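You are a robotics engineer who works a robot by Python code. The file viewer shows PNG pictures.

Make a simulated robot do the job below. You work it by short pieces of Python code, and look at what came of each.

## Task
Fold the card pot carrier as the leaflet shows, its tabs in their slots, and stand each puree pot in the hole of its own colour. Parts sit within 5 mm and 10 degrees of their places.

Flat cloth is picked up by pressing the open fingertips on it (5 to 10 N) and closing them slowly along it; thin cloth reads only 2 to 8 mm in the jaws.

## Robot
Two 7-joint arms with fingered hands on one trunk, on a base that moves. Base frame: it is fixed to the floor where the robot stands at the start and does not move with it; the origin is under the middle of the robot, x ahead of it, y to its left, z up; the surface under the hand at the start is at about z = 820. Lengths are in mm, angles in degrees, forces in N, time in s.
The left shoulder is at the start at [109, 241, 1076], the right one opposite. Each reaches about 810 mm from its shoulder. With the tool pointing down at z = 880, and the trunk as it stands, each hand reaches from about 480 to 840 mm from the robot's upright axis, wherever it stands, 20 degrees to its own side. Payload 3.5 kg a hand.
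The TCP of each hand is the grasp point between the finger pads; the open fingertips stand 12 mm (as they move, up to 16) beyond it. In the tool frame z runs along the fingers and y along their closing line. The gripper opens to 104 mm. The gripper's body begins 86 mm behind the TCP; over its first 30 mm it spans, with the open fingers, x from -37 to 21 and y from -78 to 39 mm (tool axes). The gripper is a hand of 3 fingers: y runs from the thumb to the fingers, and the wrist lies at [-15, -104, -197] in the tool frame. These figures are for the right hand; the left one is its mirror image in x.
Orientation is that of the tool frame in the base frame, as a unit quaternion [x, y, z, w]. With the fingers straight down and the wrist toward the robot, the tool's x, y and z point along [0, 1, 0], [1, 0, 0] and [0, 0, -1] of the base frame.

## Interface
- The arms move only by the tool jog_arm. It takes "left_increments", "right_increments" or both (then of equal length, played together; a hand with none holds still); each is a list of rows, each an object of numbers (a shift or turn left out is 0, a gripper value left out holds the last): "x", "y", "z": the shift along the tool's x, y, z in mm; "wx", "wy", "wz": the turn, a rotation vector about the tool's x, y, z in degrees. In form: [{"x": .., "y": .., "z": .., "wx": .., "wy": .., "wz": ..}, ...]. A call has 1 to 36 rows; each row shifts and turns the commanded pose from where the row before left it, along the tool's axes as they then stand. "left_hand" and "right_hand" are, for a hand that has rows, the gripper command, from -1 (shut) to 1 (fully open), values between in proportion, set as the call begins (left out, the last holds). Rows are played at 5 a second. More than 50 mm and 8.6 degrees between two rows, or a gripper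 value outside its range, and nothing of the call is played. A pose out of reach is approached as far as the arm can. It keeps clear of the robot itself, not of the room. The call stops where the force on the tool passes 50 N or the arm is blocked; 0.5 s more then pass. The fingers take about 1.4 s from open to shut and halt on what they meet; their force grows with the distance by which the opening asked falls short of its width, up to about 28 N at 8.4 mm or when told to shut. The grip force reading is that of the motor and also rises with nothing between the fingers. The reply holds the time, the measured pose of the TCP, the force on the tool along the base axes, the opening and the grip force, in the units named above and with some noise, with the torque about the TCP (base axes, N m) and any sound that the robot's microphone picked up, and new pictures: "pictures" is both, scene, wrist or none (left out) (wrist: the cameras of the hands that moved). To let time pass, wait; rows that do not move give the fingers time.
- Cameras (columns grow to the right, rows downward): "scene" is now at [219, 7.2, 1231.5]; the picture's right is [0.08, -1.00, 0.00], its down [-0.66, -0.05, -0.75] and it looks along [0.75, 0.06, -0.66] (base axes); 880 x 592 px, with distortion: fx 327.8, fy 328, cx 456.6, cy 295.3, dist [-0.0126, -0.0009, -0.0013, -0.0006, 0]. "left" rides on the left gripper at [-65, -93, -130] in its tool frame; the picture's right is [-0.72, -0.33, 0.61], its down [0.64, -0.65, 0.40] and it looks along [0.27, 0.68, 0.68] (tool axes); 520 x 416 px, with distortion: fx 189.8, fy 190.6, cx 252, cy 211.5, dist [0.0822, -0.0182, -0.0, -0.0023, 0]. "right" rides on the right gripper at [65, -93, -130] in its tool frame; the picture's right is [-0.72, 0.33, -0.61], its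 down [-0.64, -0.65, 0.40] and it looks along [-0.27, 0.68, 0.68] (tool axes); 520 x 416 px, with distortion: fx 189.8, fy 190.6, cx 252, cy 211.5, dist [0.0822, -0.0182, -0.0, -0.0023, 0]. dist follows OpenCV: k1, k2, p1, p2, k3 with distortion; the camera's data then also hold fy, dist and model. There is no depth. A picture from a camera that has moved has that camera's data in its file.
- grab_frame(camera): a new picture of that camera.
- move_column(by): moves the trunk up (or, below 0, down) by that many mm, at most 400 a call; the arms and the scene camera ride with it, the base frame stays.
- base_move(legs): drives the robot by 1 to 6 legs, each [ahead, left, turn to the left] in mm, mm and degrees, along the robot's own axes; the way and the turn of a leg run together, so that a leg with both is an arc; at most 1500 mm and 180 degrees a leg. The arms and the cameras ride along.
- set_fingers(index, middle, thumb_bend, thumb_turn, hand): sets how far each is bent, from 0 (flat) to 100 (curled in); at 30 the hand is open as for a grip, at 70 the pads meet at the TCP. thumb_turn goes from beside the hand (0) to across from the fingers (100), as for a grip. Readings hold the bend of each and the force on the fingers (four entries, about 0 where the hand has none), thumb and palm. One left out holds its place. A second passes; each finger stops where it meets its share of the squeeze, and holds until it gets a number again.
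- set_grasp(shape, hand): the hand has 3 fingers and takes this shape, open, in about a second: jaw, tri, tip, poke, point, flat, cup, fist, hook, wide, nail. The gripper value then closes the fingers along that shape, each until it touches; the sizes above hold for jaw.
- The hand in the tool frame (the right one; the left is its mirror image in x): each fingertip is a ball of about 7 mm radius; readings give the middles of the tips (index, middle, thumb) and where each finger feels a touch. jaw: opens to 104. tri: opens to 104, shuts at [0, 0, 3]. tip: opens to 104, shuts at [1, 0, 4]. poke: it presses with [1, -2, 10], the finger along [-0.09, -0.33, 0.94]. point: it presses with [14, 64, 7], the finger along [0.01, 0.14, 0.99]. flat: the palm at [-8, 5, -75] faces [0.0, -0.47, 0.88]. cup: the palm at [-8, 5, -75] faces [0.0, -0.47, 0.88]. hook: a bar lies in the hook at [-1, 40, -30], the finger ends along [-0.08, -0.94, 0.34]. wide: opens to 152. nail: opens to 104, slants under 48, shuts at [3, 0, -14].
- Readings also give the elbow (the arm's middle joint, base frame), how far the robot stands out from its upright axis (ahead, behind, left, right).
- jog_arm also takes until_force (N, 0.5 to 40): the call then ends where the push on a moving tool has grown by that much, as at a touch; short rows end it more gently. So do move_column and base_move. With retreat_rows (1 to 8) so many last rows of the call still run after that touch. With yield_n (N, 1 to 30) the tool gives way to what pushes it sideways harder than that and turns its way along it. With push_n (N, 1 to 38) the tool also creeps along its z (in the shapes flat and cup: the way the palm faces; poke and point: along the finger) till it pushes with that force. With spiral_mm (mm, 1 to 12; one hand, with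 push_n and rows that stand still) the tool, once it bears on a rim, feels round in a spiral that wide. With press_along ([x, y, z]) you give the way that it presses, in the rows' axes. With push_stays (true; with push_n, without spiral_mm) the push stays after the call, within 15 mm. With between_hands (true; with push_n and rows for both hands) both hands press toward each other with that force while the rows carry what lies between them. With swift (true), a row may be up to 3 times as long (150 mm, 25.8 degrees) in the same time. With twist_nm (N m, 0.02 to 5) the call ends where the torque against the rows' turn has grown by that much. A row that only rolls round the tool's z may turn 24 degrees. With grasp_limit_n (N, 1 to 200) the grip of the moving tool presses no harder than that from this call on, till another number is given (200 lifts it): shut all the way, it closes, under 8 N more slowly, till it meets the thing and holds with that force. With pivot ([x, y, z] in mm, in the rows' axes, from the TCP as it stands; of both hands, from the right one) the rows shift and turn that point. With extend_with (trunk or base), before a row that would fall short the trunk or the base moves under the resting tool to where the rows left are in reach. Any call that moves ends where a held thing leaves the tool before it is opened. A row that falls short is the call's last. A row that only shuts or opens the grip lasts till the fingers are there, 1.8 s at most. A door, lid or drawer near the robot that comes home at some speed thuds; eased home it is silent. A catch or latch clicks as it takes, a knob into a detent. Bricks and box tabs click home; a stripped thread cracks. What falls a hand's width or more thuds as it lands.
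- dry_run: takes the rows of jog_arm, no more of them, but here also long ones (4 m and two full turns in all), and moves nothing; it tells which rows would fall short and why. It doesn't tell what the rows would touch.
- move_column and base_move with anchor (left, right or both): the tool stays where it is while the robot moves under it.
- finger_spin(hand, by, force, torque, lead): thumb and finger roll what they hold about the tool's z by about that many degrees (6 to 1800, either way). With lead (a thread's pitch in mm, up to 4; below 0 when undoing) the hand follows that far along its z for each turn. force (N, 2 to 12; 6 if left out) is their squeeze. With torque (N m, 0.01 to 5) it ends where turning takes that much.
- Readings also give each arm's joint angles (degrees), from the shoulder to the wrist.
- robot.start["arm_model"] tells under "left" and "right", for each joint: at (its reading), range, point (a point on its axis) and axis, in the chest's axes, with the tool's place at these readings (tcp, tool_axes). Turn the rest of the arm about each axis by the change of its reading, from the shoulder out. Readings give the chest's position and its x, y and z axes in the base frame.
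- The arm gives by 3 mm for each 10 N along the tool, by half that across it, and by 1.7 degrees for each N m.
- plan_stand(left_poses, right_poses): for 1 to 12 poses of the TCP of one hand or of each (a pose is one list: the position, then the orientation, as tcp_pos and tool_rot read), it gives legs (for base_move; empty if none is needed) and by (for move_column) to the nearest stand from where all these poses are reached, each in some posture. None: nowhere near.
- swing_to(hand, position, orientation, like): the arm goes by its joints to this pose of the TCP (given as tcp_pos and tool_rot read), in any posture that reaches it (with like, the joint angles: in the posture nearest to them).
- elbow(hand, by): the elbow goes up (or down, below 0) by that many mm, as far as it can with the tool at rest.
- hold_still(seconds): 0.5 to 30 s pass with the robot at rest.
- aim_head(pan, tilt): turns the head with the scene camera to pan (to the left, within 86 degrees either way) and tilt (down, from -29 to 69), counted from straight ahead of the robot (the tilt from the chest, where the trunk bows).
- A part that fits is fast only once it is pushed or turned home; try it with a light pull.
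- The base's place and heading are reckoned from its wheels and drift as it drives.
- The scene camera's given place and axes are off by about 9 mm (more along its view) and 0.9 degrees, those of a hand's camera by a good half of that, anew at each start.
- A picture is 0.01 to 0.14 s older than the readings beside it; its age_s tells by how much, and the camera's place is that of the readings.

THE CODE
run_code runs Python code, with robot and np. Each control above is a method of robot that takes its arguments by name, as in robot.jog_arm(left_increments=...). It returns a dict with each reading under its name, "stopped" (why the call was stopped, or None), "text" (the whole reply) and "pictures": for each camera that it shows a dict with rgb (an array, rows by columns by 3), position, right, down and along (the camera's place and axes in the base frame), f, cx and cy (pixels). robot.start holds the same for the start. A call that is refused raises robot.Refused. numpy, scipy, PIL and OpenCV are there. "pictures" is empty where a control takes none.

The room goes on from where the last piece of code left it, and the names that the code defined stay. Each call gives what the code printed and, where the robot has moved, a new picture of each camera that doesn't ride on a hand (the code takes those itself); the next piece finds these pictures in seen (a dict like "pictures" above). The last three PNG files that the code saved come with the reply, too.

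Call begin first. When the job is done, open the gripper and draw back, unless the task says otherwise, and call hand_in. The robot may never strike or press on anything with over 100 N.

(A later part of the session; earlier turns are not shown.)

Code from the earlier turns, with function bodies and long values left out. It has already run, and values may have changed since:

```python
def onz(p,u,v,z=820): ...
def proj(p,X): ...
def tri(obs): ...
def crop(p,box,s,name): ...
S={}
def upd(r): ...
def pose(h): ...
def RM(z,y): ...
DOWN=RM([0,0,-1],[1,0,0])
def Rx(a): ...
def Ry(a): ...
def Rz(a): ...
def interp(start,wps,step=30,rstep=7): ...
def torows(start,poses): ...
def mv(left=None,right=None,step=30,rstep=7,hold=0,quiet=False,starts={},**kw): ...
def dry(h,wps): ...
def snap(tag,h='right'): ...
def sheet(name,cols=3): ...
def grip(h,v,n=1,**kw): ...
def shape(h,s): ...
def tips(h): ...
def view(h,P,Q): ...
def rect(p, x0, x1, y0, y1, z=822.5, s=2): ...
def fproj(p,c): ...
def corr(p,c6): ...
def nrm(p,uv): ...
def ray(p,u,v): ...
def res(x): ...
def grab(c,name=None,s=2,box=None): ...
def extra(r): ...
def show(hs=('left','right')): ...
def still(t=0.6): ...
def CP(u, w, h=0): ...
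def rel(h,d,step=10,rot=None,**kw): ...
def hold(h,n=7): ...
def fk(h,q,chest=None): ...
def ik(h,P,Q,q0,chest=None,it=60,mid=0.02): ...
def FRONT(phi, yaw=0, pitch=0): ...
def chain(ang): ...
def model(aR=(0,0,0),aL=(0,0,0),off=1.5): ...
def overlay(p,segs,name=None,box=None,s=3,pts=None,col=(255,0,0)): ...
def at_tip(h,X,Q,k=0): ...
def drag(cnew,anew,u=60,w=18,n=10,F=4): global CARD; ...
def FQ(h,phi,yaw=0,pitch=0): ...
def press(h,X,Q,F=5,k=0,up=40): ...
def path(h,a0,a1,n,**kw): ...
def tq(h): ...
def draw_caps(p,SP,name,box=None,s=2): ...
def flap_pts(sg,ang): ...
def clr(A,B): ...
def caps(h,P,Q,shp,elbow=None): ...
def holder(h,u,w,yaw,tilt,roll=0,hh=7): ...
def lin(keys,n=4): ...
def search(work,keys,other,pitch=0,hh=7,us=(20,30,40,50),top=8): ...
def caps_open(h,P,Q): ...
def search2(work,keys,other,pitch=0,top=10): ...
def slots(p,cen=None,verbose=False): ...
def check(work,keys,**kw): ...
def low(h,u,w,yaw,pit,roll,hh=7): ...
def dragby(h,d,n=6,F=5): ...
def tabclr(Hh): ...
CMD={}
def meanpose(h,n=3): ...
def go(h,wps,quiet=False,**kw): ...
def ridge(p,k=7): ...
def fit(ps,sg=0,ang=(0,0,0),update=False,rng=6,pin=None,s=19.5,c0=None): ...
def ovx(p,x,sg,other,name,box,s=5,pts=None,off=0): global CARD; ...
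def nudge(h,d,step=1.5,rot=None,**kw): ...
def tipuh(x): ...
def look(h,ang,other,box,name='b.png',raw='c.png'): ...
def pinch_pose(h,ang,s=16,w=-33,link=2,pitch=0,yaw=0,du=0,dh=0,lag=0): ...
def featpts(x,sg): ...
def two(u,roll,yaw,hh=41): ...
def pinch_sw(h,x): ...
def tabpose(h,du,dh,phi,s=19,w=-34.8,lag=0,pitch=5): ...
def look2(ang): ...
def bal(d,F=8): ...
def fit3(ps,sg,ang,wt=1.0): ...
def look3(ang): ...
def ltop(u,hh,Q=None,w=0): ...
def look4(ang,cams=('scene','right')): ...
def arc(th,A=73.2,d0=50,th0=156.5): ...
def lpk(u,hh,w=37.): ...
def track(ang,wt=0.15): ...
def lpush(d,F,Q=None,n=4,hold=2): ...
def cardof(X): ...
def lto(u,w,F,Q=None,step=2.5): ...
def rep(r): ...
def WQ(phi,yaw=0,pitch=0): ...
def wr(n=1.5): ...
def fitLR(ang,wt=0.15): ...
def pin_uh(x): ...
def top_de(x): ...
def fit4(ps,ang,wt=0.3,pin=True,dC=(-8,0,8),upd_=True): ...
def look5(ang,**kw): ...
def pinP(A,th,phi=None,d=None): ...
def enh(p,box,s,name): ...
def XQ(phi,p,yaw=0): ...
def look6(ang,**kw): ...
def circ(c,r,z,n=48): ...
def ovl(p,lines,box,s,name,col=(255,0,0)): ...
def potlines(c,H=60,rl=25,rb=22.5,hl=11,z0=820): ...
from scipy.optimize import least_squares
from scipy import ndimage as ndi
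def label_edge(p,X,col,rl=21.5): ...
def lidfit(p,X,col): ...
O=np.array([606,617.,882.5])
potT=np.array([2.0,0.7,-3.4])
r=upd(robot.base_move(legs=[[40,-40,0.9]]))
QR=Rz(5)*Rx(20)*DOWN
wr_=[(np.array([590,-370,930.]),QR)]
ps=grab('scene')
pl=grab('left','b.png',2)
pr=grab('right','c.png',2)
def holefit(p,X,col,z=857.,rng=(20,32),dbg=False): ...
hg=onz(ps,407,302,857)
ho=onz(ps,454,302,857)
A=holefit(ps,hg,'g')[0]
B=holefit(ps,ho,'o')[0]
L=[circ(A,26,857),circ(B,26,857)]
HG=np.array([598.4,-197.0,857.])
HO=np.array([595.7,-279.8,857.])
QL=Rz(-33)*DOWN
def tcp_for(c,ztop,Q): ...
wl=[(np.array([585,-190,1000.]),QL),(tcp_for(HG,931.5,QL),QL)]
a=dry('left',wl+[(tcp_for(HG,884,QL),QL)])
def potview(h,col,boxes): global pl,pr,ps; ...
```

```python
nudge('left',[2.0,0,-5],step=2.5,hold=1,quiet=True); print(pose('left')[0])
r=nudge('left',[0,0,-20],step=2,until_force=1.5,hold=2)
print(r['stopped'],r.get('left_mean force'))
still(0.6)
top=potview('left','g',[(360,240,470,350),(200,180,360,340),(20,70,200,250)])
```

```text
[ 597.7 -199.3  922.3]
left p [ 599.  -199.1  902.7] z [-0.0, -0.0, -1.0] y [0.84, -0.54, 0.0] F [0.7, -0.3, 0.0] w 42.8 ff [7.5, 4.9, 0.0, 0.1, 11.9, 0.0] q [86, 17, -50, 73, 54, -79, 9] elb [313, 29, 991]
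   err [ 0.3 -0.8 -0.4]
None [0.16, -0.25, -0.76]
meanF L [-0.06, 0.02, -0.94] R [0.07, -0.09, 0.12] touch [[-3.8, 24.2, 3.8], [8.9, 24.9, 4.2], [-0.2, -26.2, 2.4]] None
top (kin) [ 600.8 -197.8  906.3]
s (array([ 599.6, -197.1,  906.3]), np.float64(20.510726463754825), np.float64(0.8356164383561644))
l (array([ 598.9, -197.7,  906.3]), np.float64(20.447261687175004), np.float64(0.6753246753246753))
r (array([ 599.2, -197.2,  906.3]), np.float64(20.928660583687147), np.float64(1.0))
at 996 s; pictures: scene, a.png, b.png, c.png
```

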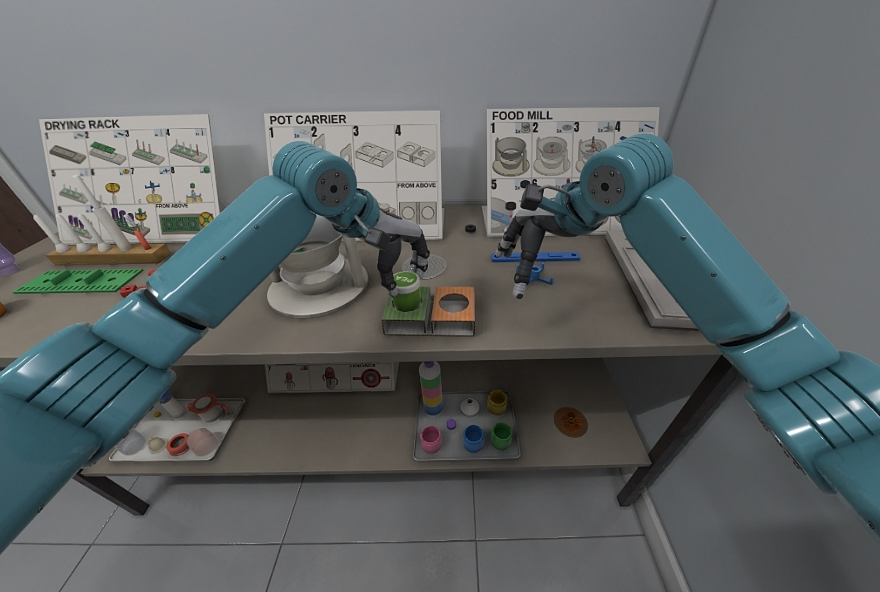

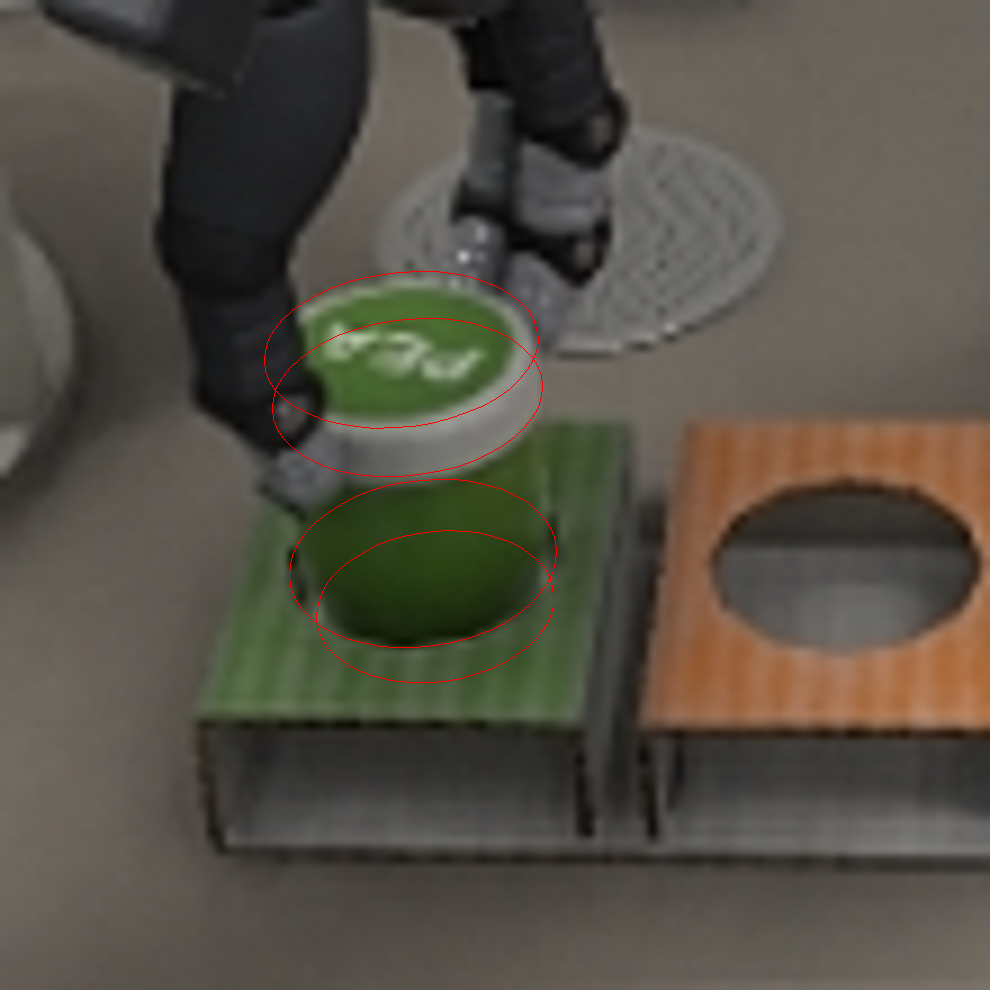

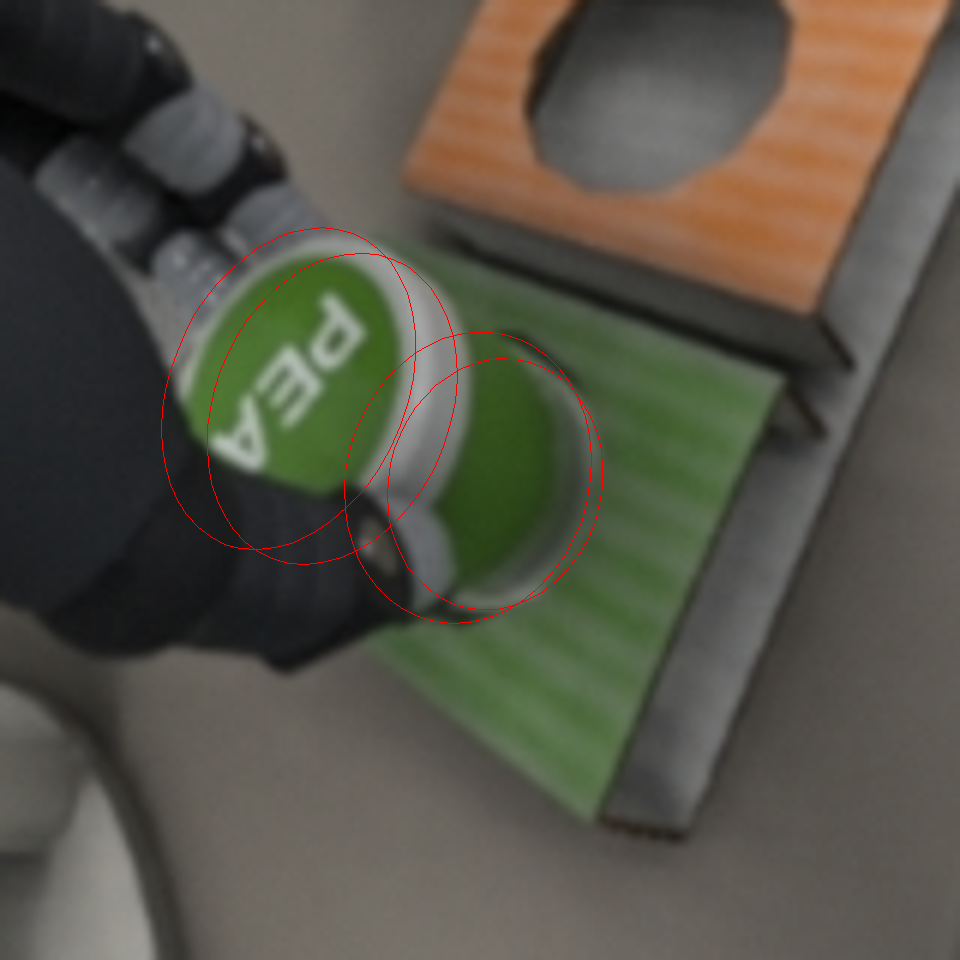

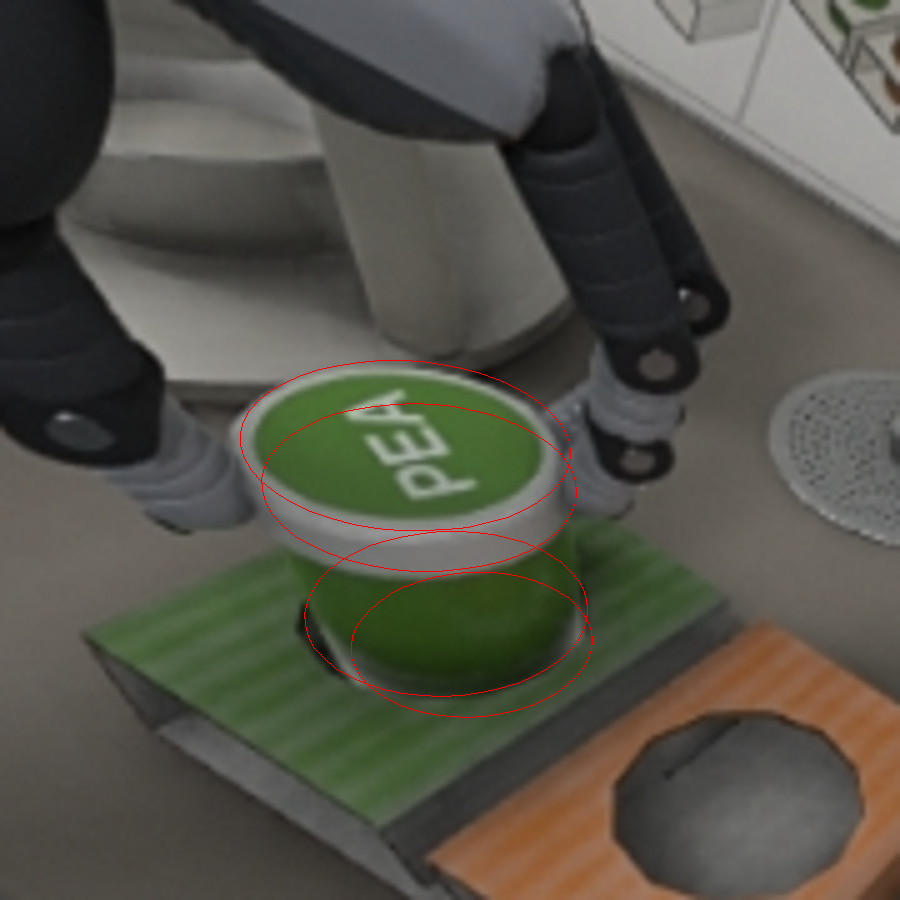

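```python
r=nudge('left',[-1.2,0.8,-12],step=2,until_force=1.5,hold=1)
if not r['stopped']:
    r=nudge('left',[0,0,-11],step=1,until_force=1.5,hold=2)
print(r['stopped'])
still(0.8); show('left')
top=potview('left','g',[(360,240,470,350),(200,180,360,340),(20,70,200,250)])
```

```text
left p [ 596.6 -198.7  891.3] z [-0.0, -0.0, -1.0] y [0.84, -0.54, -0.0] F [0.5, 1.5, -0.4] w 42.8 ff [7.5, 4.8, 0.0, 0.0, 11.8, 0.1] q [85, 17, -50, 74, 53, -78, 10] elb [314, 31, 982]
   err [-0.9 -1.2  0.2]
>> stopped in row 11 (left hand): the force on the tool changed by as much as was asked; the commanded pose now lies on the row's line, as far along as the tool got
left p [ 597.8 -198.7  882.2] z [-0.0, -0.0, -1.0] y [0.84, -0.54, -0.0] F [0.8, 0.9, -0.2] w 43.1 ff [7.8, 4.5, 0.0, 0.0, 11.8, 0.0] q [84, 18, -50, 74, 53, -77, 9] elb [308, 29, 979]
   err [ 0.3 -1.2  2.1]
stopped in row 11 (left hand): the force on the tool changed by as much as was asked; the commanded pose now lies on the row's line, as far along as the tool got
meanF L [0.0, -0.07, -0.09] R [-0.05, -0.03, 0.15] touch [[-4.3, 24.1, 4.3], [9.7, 25.3, 4.3], [0.2, -26.8, 2.9]] None
left p [ 597.7 -198.7  882.2] z [-0.0, -0.0, -1.0] y [0.84, -0.54, -0.0] F [0.0, 0.0, -0.5] w 43.1 ff [7.7, 4.9, 0.0, 0.0, 12.0, 0.1] q [84, 18, -50, 74, 53, -77, 9] elb [308, 29, 979]
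top (kin) [ 599.4 -197.4  885.6]
s (array([ 599.9, -196.1,  885.6]), np.float64(20.756454186621383), np.float64(0.821917808219178))
l (array([ 599.1, -196.1,  885.6]), np.float64(20.745627095110464), np.float64(0.6623376623376623))
r (array([ 598.6, -195.5,  885.6]), np.float64(21.21939133371429), np.float64(1.0))
at 1003 s; pictures: scene, a.png, b.png, c.png
```

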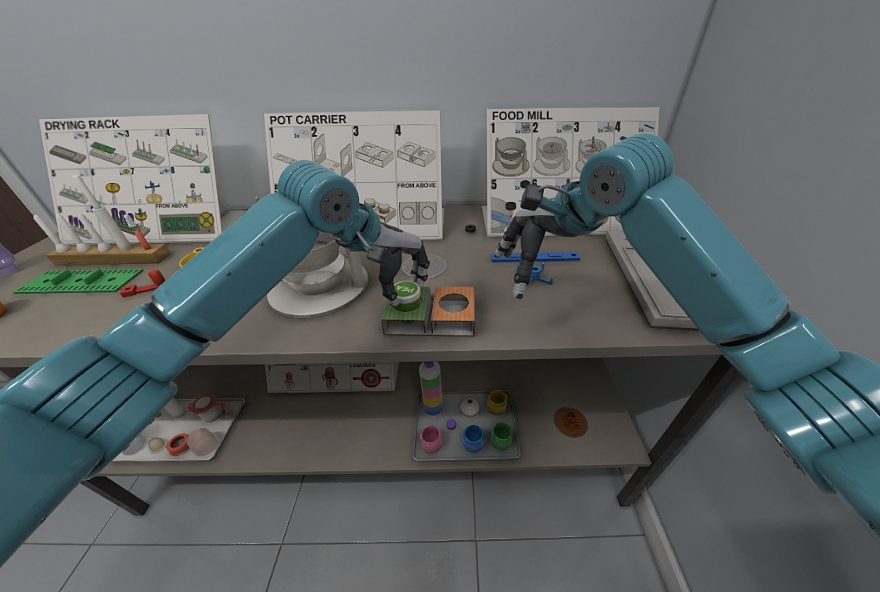

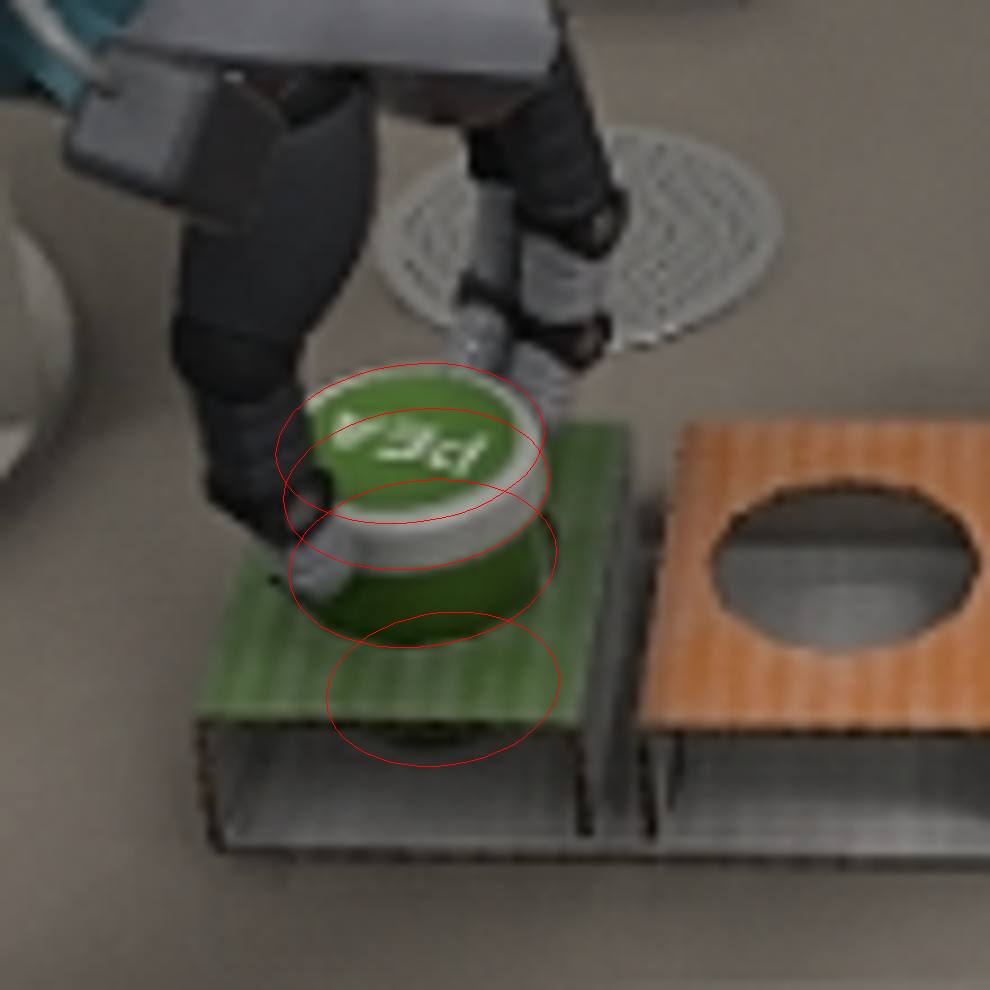

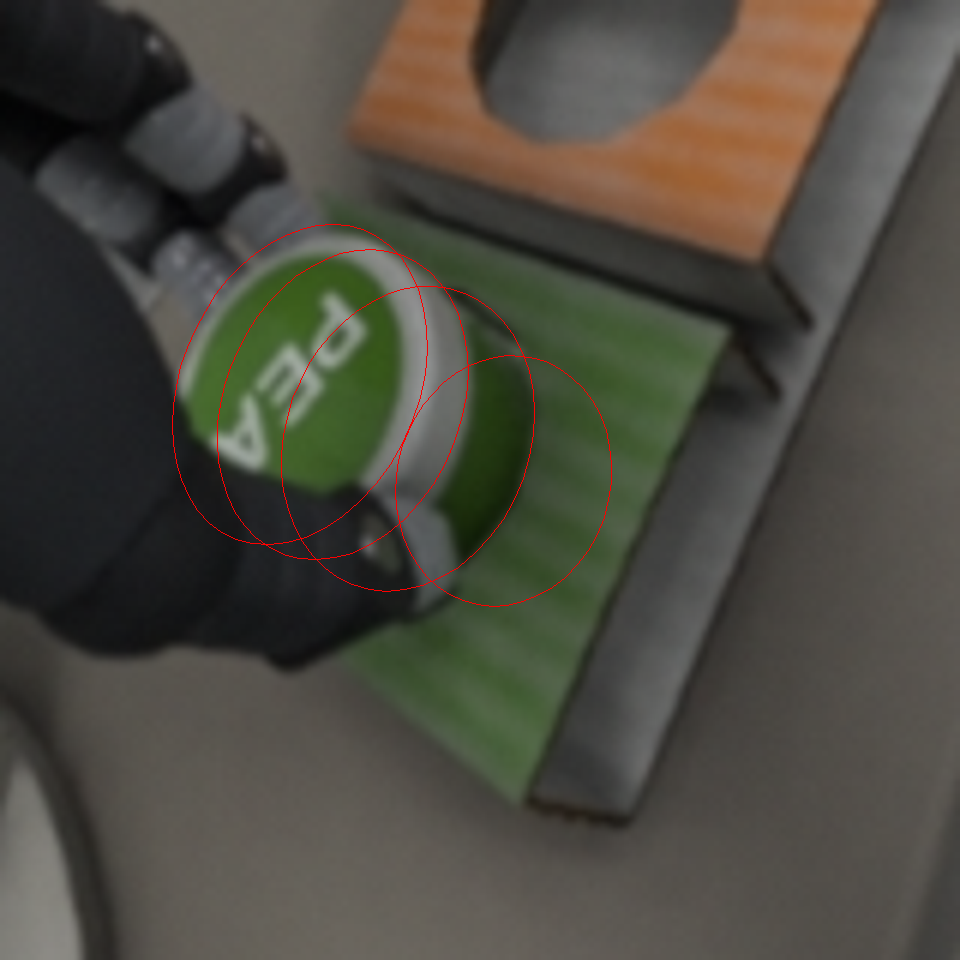

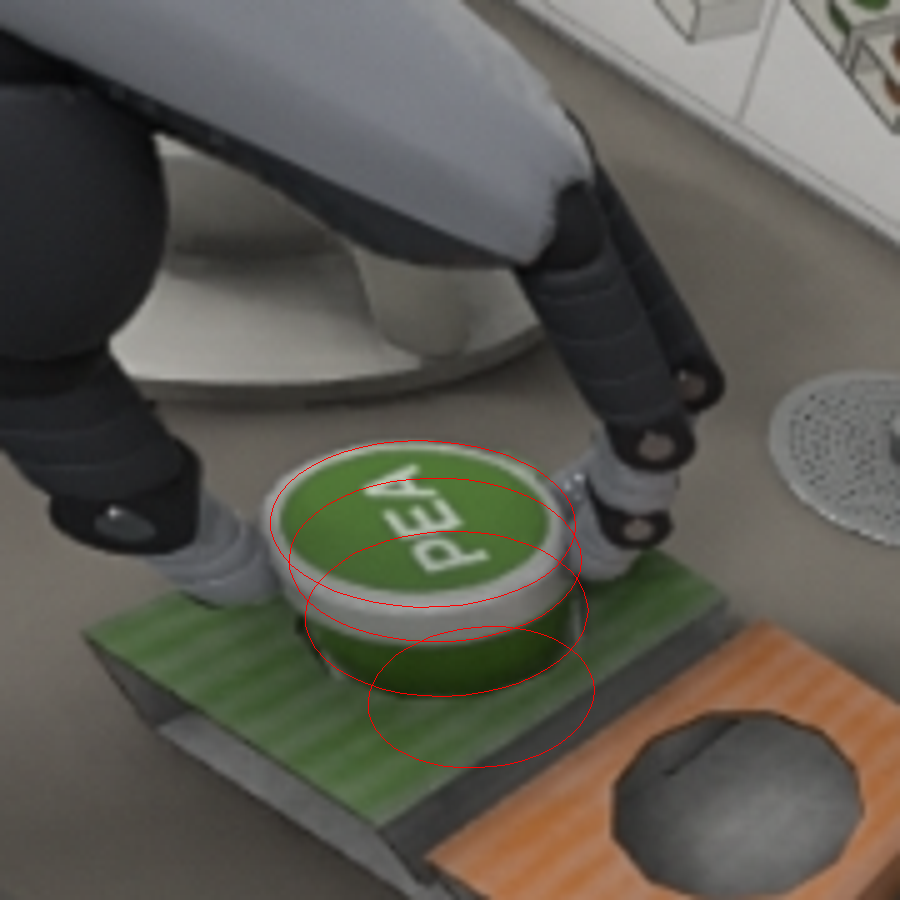

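```python
grip('left',56/52-1,n=3); grip('left',74/52-1,n=3); show('left')
CMD.clear()
nudge('left',[0,0,45],step=6,until_force=3,hold=1)
wl=[(np.array([560,-170,990.]),QL),(np.array([545,-110,1040.]),QL)]
a=dry('left',wl)
if 'every row' in a['text']: go('left',wl,step=20,hold=1)
ps=grab('scene');pl=grab('left');pr=grab('right')
top=np.array([599,-196,885.6])
for nm,pp in (('s',ps),('l',pl),('r',pr)): print(nm,lidfit(pp,top,'g'),holefit(pp,HO,'o'))
crop(ps,(370,260,490,350),8,'a.png'); crop(pl,(260,130,400,280),7,'b.png'); crop(pr,(20,120,230,300),5,'c.png')
```

```text
left p [ 597.8 -198.7  882.2] z [-0.0, -0.0, -1.0] y [0.84, -0.54, -0.0] F [-0.9, 0.0, -0.3] w 76.4 ff [0.0, 0.0, 0.0, 0.0, 0.0, 0.0] q [84, 18, -50, 74, 53, -77, 9] elb [311, 29, 979]
left p [ 597.  -197.9  927.7] z [-0.0, -0.0, -1.0] y [0.84, -0.54, -0.0] F [0.6, 0.5, 0.4] w 76.4 ff [0.0, 0.0, 0.1, 0.1, 0.1, 0.0] q [89, 16, -48, 73, 55, -82, 9] elb [318, 26, 1005]
   err [-0.8  0.8  0.5]
every row is in reach
left fingertips at the last pose, as now bent (base frame): [[579.0, -139.0, 1036.0], [588.0, -124.0, 1036.0], [507.0, -85.0, 1037.0]]
left p [ 544.6 -108.9 1040.3] z [0.0, -0.0, -1.0] y [0.83, -0.55, 0.0] F [-0.8, -1.3, 0.0] w 76.4 ff [0.1, 0.0, 0.1, 0.0, 0.0, 0.0] q [96, 28, -39, 85, 66, -98, 9] elb [300, 86, 1048]
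   err [-0.4  1.1  0.3]
s (array([ 598.7, -196.2,  885.6]), np.float64(21.127098031219578), np.float64(1.0)) (array([ 596.1, -279.7,  857. ]), np.float64(26.1), 59)
l (array([ 599. , -196.3,  885.6]), np.float64(20.896976485251308), np.float64(0.9411764705882353)) (array([ 596. , -279.7,  857. ]), np.float64(25.8), 69)
r (array([ 597.9, -196.1,  885.6]), np.float64(21.332105936006908), np.float64(1.0)) (array([ 595., -280.,  857.]), np.float64(26.3), 72)
at 1011 s; pictures: scene, a.png, b.png, c.png
```

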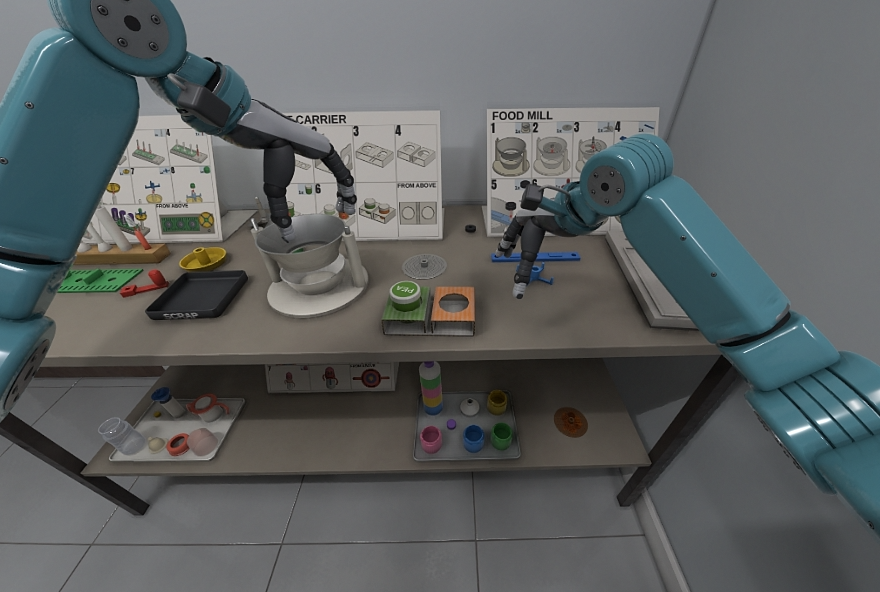

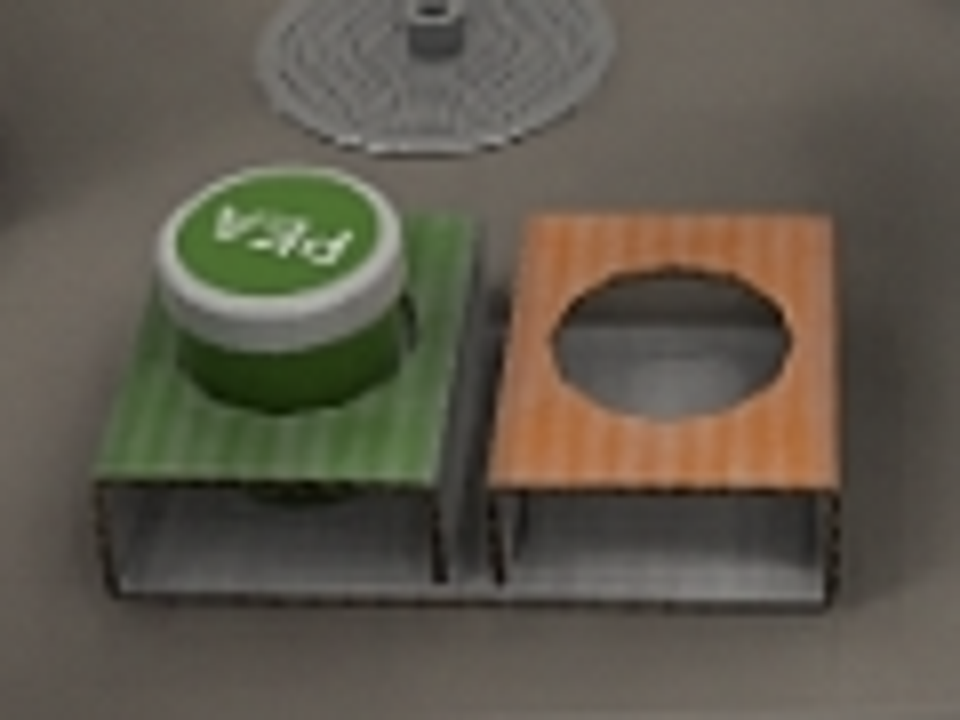

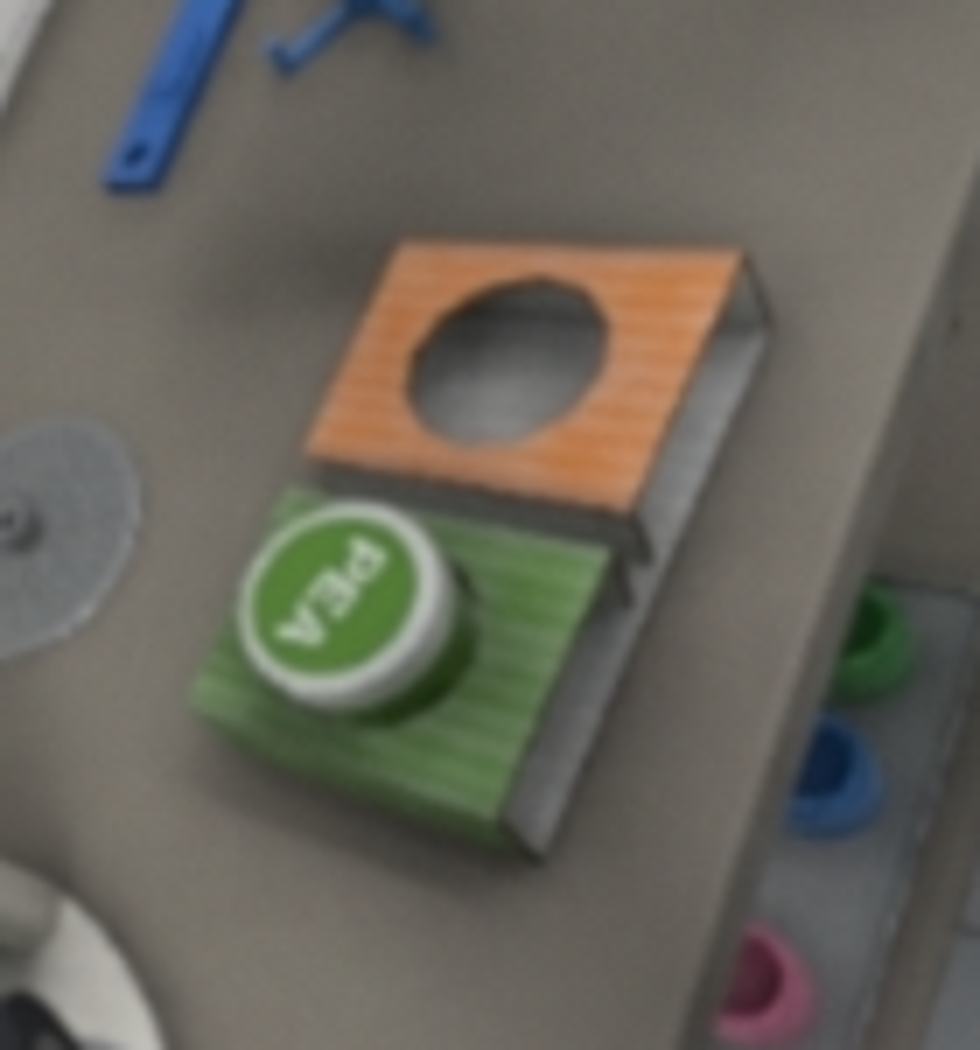

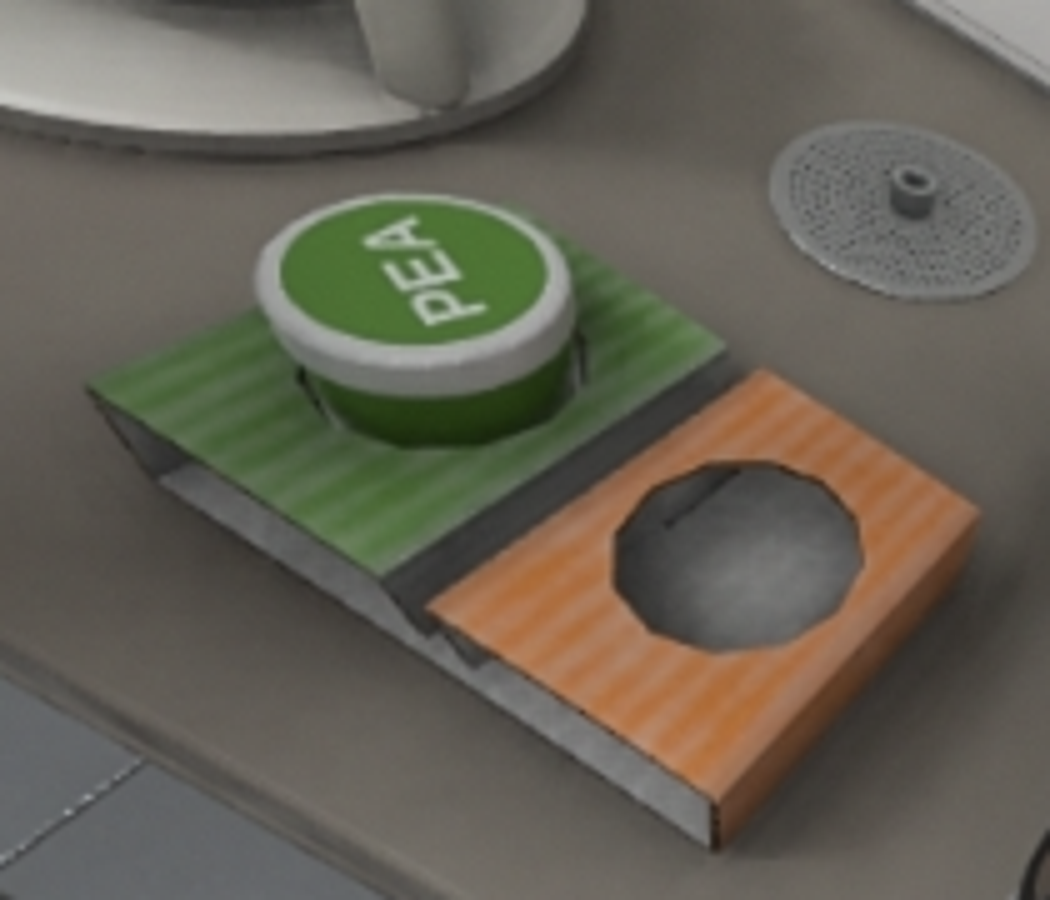

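```python
wr_=[(np.array([520,-495,1040.]),Rz(10)*Rx(15)*DOWN)]
a=dry('right',wr_)
if 'every row' in a['text']:
    go('right',wr_,step=20,hold=1)
    r=upd(robot.base_move(legs=[[-30,0,0],[0,690,0]])); extra(r); CMD.clear()
    print(r['stopped'],S['robot x, y, heading']); show()
    r=upd(robot.aim_head(pan=15,tilt=38))
    ps=grab('scene');pl=grab('left','b.png',2);pr=grab('right','c.png',2)
    crop(ps,(330,200,530,340),5,'a.png')
    print(proj(ps,O))
```

```text
every row is in reach
right fingertips at the last pose, as now bent (base frame): [[572.0, -479.0, 1038.0], [580.0, -494.0, 1034.0], [461.0, -505.0, 1038.0]]
right p [ 519.9 -494.  1039.6] z [-0.04, 0.26, -0.96] y [0.98, 0.17, 0.01] F [0.8, 0.7, 0.0] w 100.7 ff [0.1, 0.0, 0.0, 0.0, 0.1, 0.0] q [87, 36, -29, 95, 64, -101, 34] elb [274, -688, 1016]
   err [-0.1  1.  -0.4]
None [-114.2, 416.8, 0.2]
left p [ 514.4  593.  1039.5] z [0.0, -0.0, -1.0] y [0.84, -0.54, 0.0] F [-0.3, -0.6, 0.1] w 76.4 ff [0.0, 0.1, 0.1, 0.1, 0.0, 0.1] q [96, 28, -39, 85, 66, -98, 9] elb [269, 787, 1046]
right p [ 492.6  206.1 1040.3] z [-0.04, 0.26, -0.97] y [0.98, 0.18, 0.01] F [-0.7, -0.4, -0.9] w 100.7 ff [0.0, 0.0, 0.0, 0.1, 0.0, 0.1] q [88, 36, -29, 95, 64, -101, 34] elb [249, 13, 1016]
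[[435.1 268. ]]
at 1021 s; pictures: scene, b.png, c.png, a.png
```

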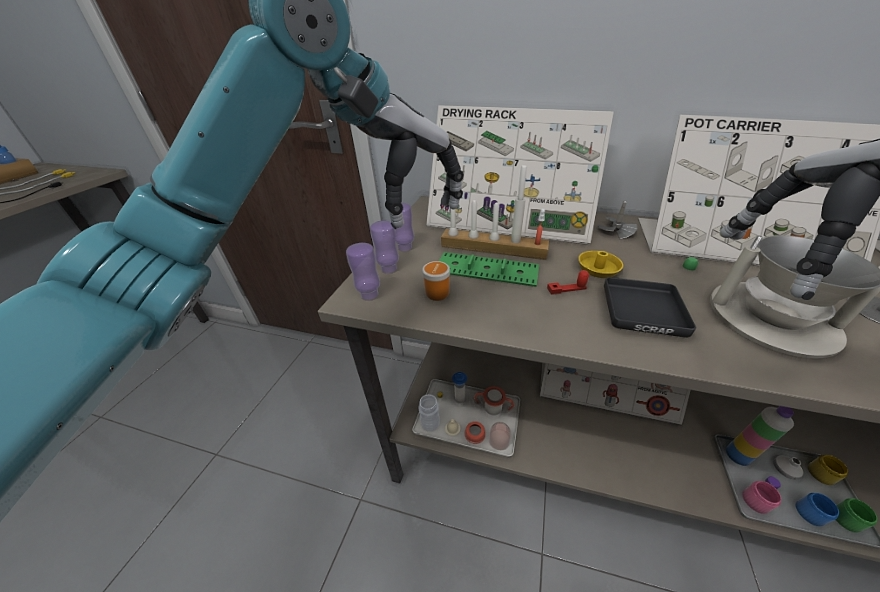

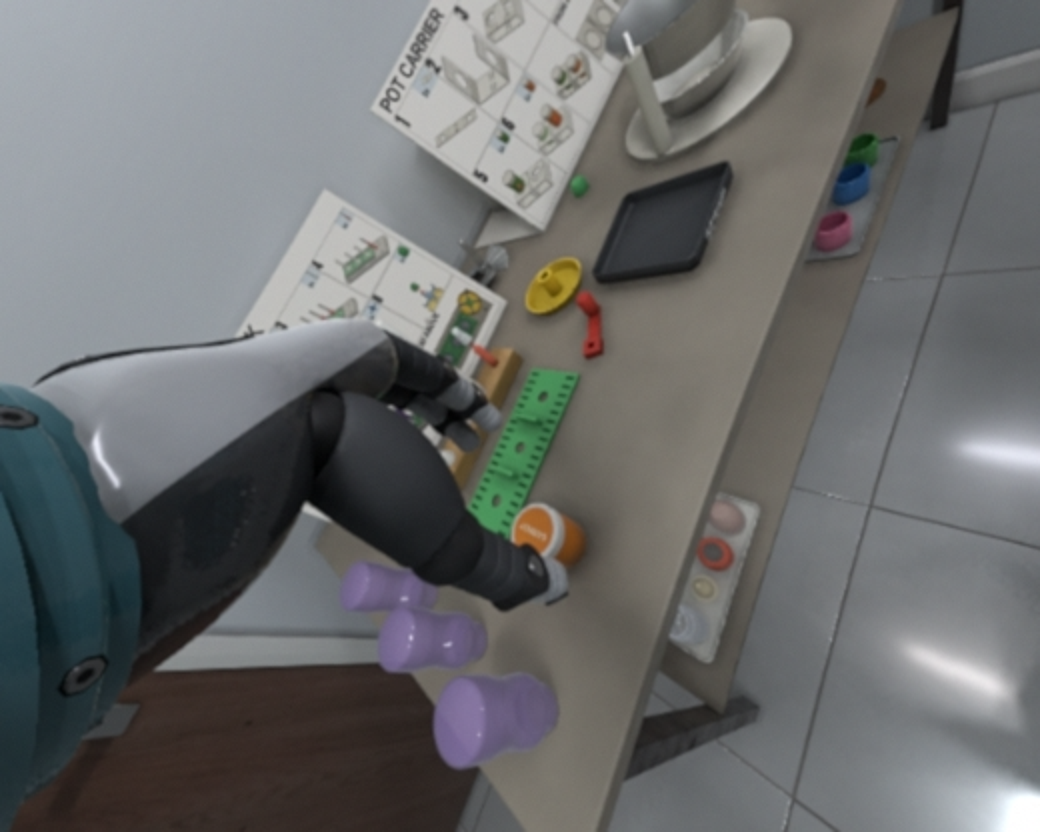

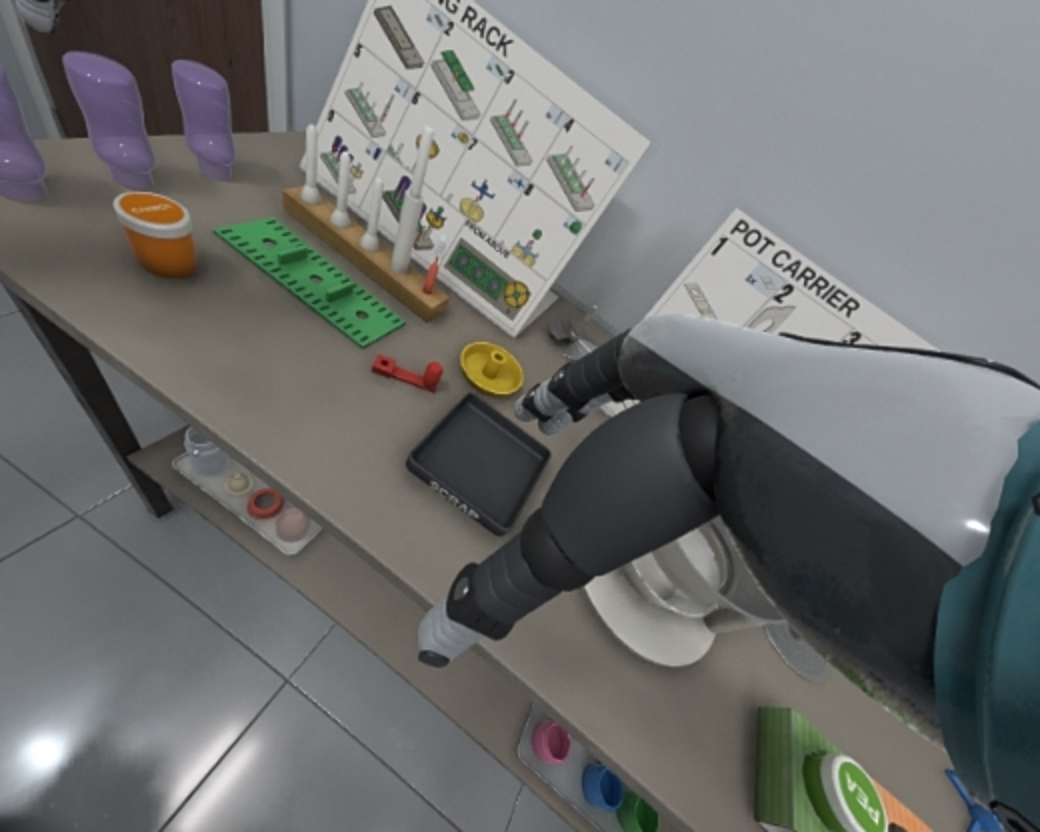

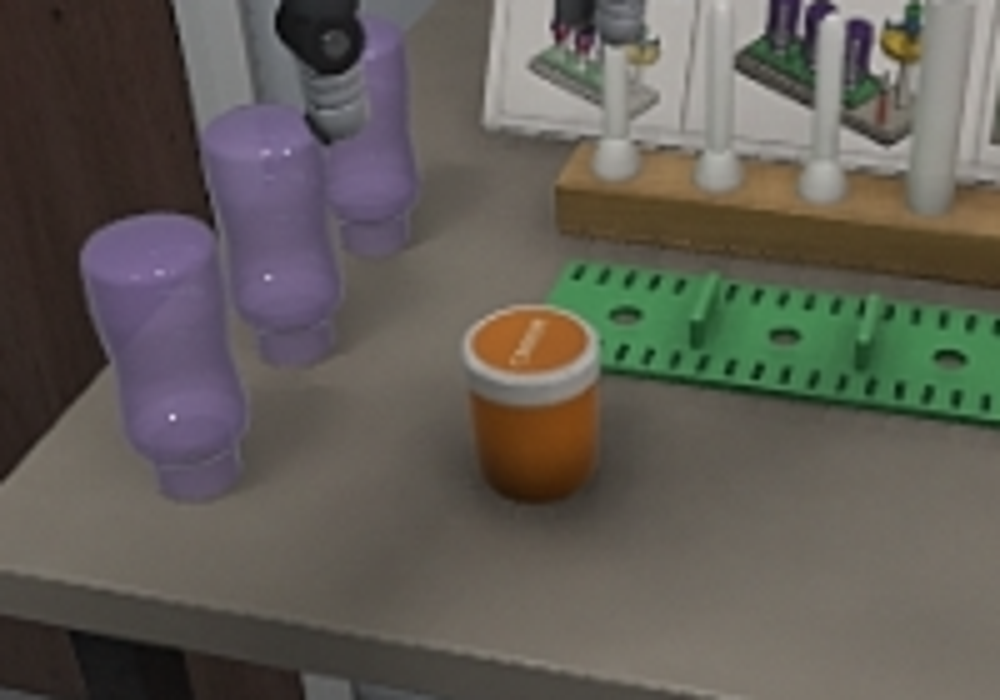

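```python
for nm,pp in (('s',ps),('l',pl),('r',pr)): print(nm,lidfit(pp,O,'o'))
print('bottles',onz(ps,369.6,295.5,820),onz(ps,389.5,269.5,820), 'top',tri([(ps,330+152/5,200+247/5),(pl,231,361)]))
O=(lidfit(ps,O,'o')[0]+lidfit(pr,O,'o')[0])/2; print(O)
QL=Rz(-20)*DOWN; off=QL.apply([2.5,0,0])
wl=[(np.array([O[0],O[1],990.])-off,QL),(np.array([O[0],O[1],915.])-off,QL)]
a=dry('left',wl+[(np.array([O[0],O[1],878.])-off,QL)])
if 'every row' in a['text']:
    grip('left',78/52-1,n=2)
    go('left',wl,step=15,hold=2)
    ps=grab('scene');pl=grab('left');pr=grab('right')
    g1=lidfit(pl,O,'o'); print(g1, lidfit(ps,O,'o'), lidfit(pr,O,'o'))
    L=potlines(O,62.5,25.3,23.5)
    ovl(ps,L,(360,200,500,320),7,'a.png'); ovl(pl,L,(180,150,380,350),5,'b.png'); ovl(pr,L,(0,30,160,190),6,'c.png')
```

```text
s (array([607.2, 616.8, 882.5]), np.float64(20.81631220650675), np.float64(1.0))
l (array([607.2, 615.9, 882.5]), np.float64(20.412897744732174), np.float64(0.810126582278481))
r (array([605.5, 618.1, 882.5]), np.float64(20.27089070087204), np.float64(0.978021978021978))
bottles [567.8 744.9 820. ] [664.  745.9 820. ] top (array([562.7, 741.2, 928.7]), [np.float64(1.3672870138776907), np.float64(1.3674970558299913)])
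[606.3 617.5 882.5]
every row is in reach
left fingertips at the last pose, as now bent (base frame): [[644.0, 594.0, 874.0], [650.0, 610.0, 874.0], [562.0, 630.0, 875.0]]
left p [605.  614.9 914.9] z [-0.0, -0.0, -1.0] y [0.94, -0.34, -0.0] F [0.2, 0.5, -0.2] w 80.0 ff [0.1, 0.0, 0.0, 0.1, 0.0, 0.1] q [87, 24, -44, 66, 52, -80, 7] elb [274, 762, 1004]
   err [-0.5 -0.2 -0.1]
(array([605. , 616.1, 882.5]), np.float64(20.94369510689942), np.float64(0.9436619718309859)) (array([606.8, 615.9, 882.5]), np.float64(20.588892746949906), np.float64(1.0)) (array([605.2, 617.6, 882.5]), np.float64(20.34550924846743), np.float64(0.9230769230769231))
at 1026 s; pictures: scene, a.png, b.png, c.png
```

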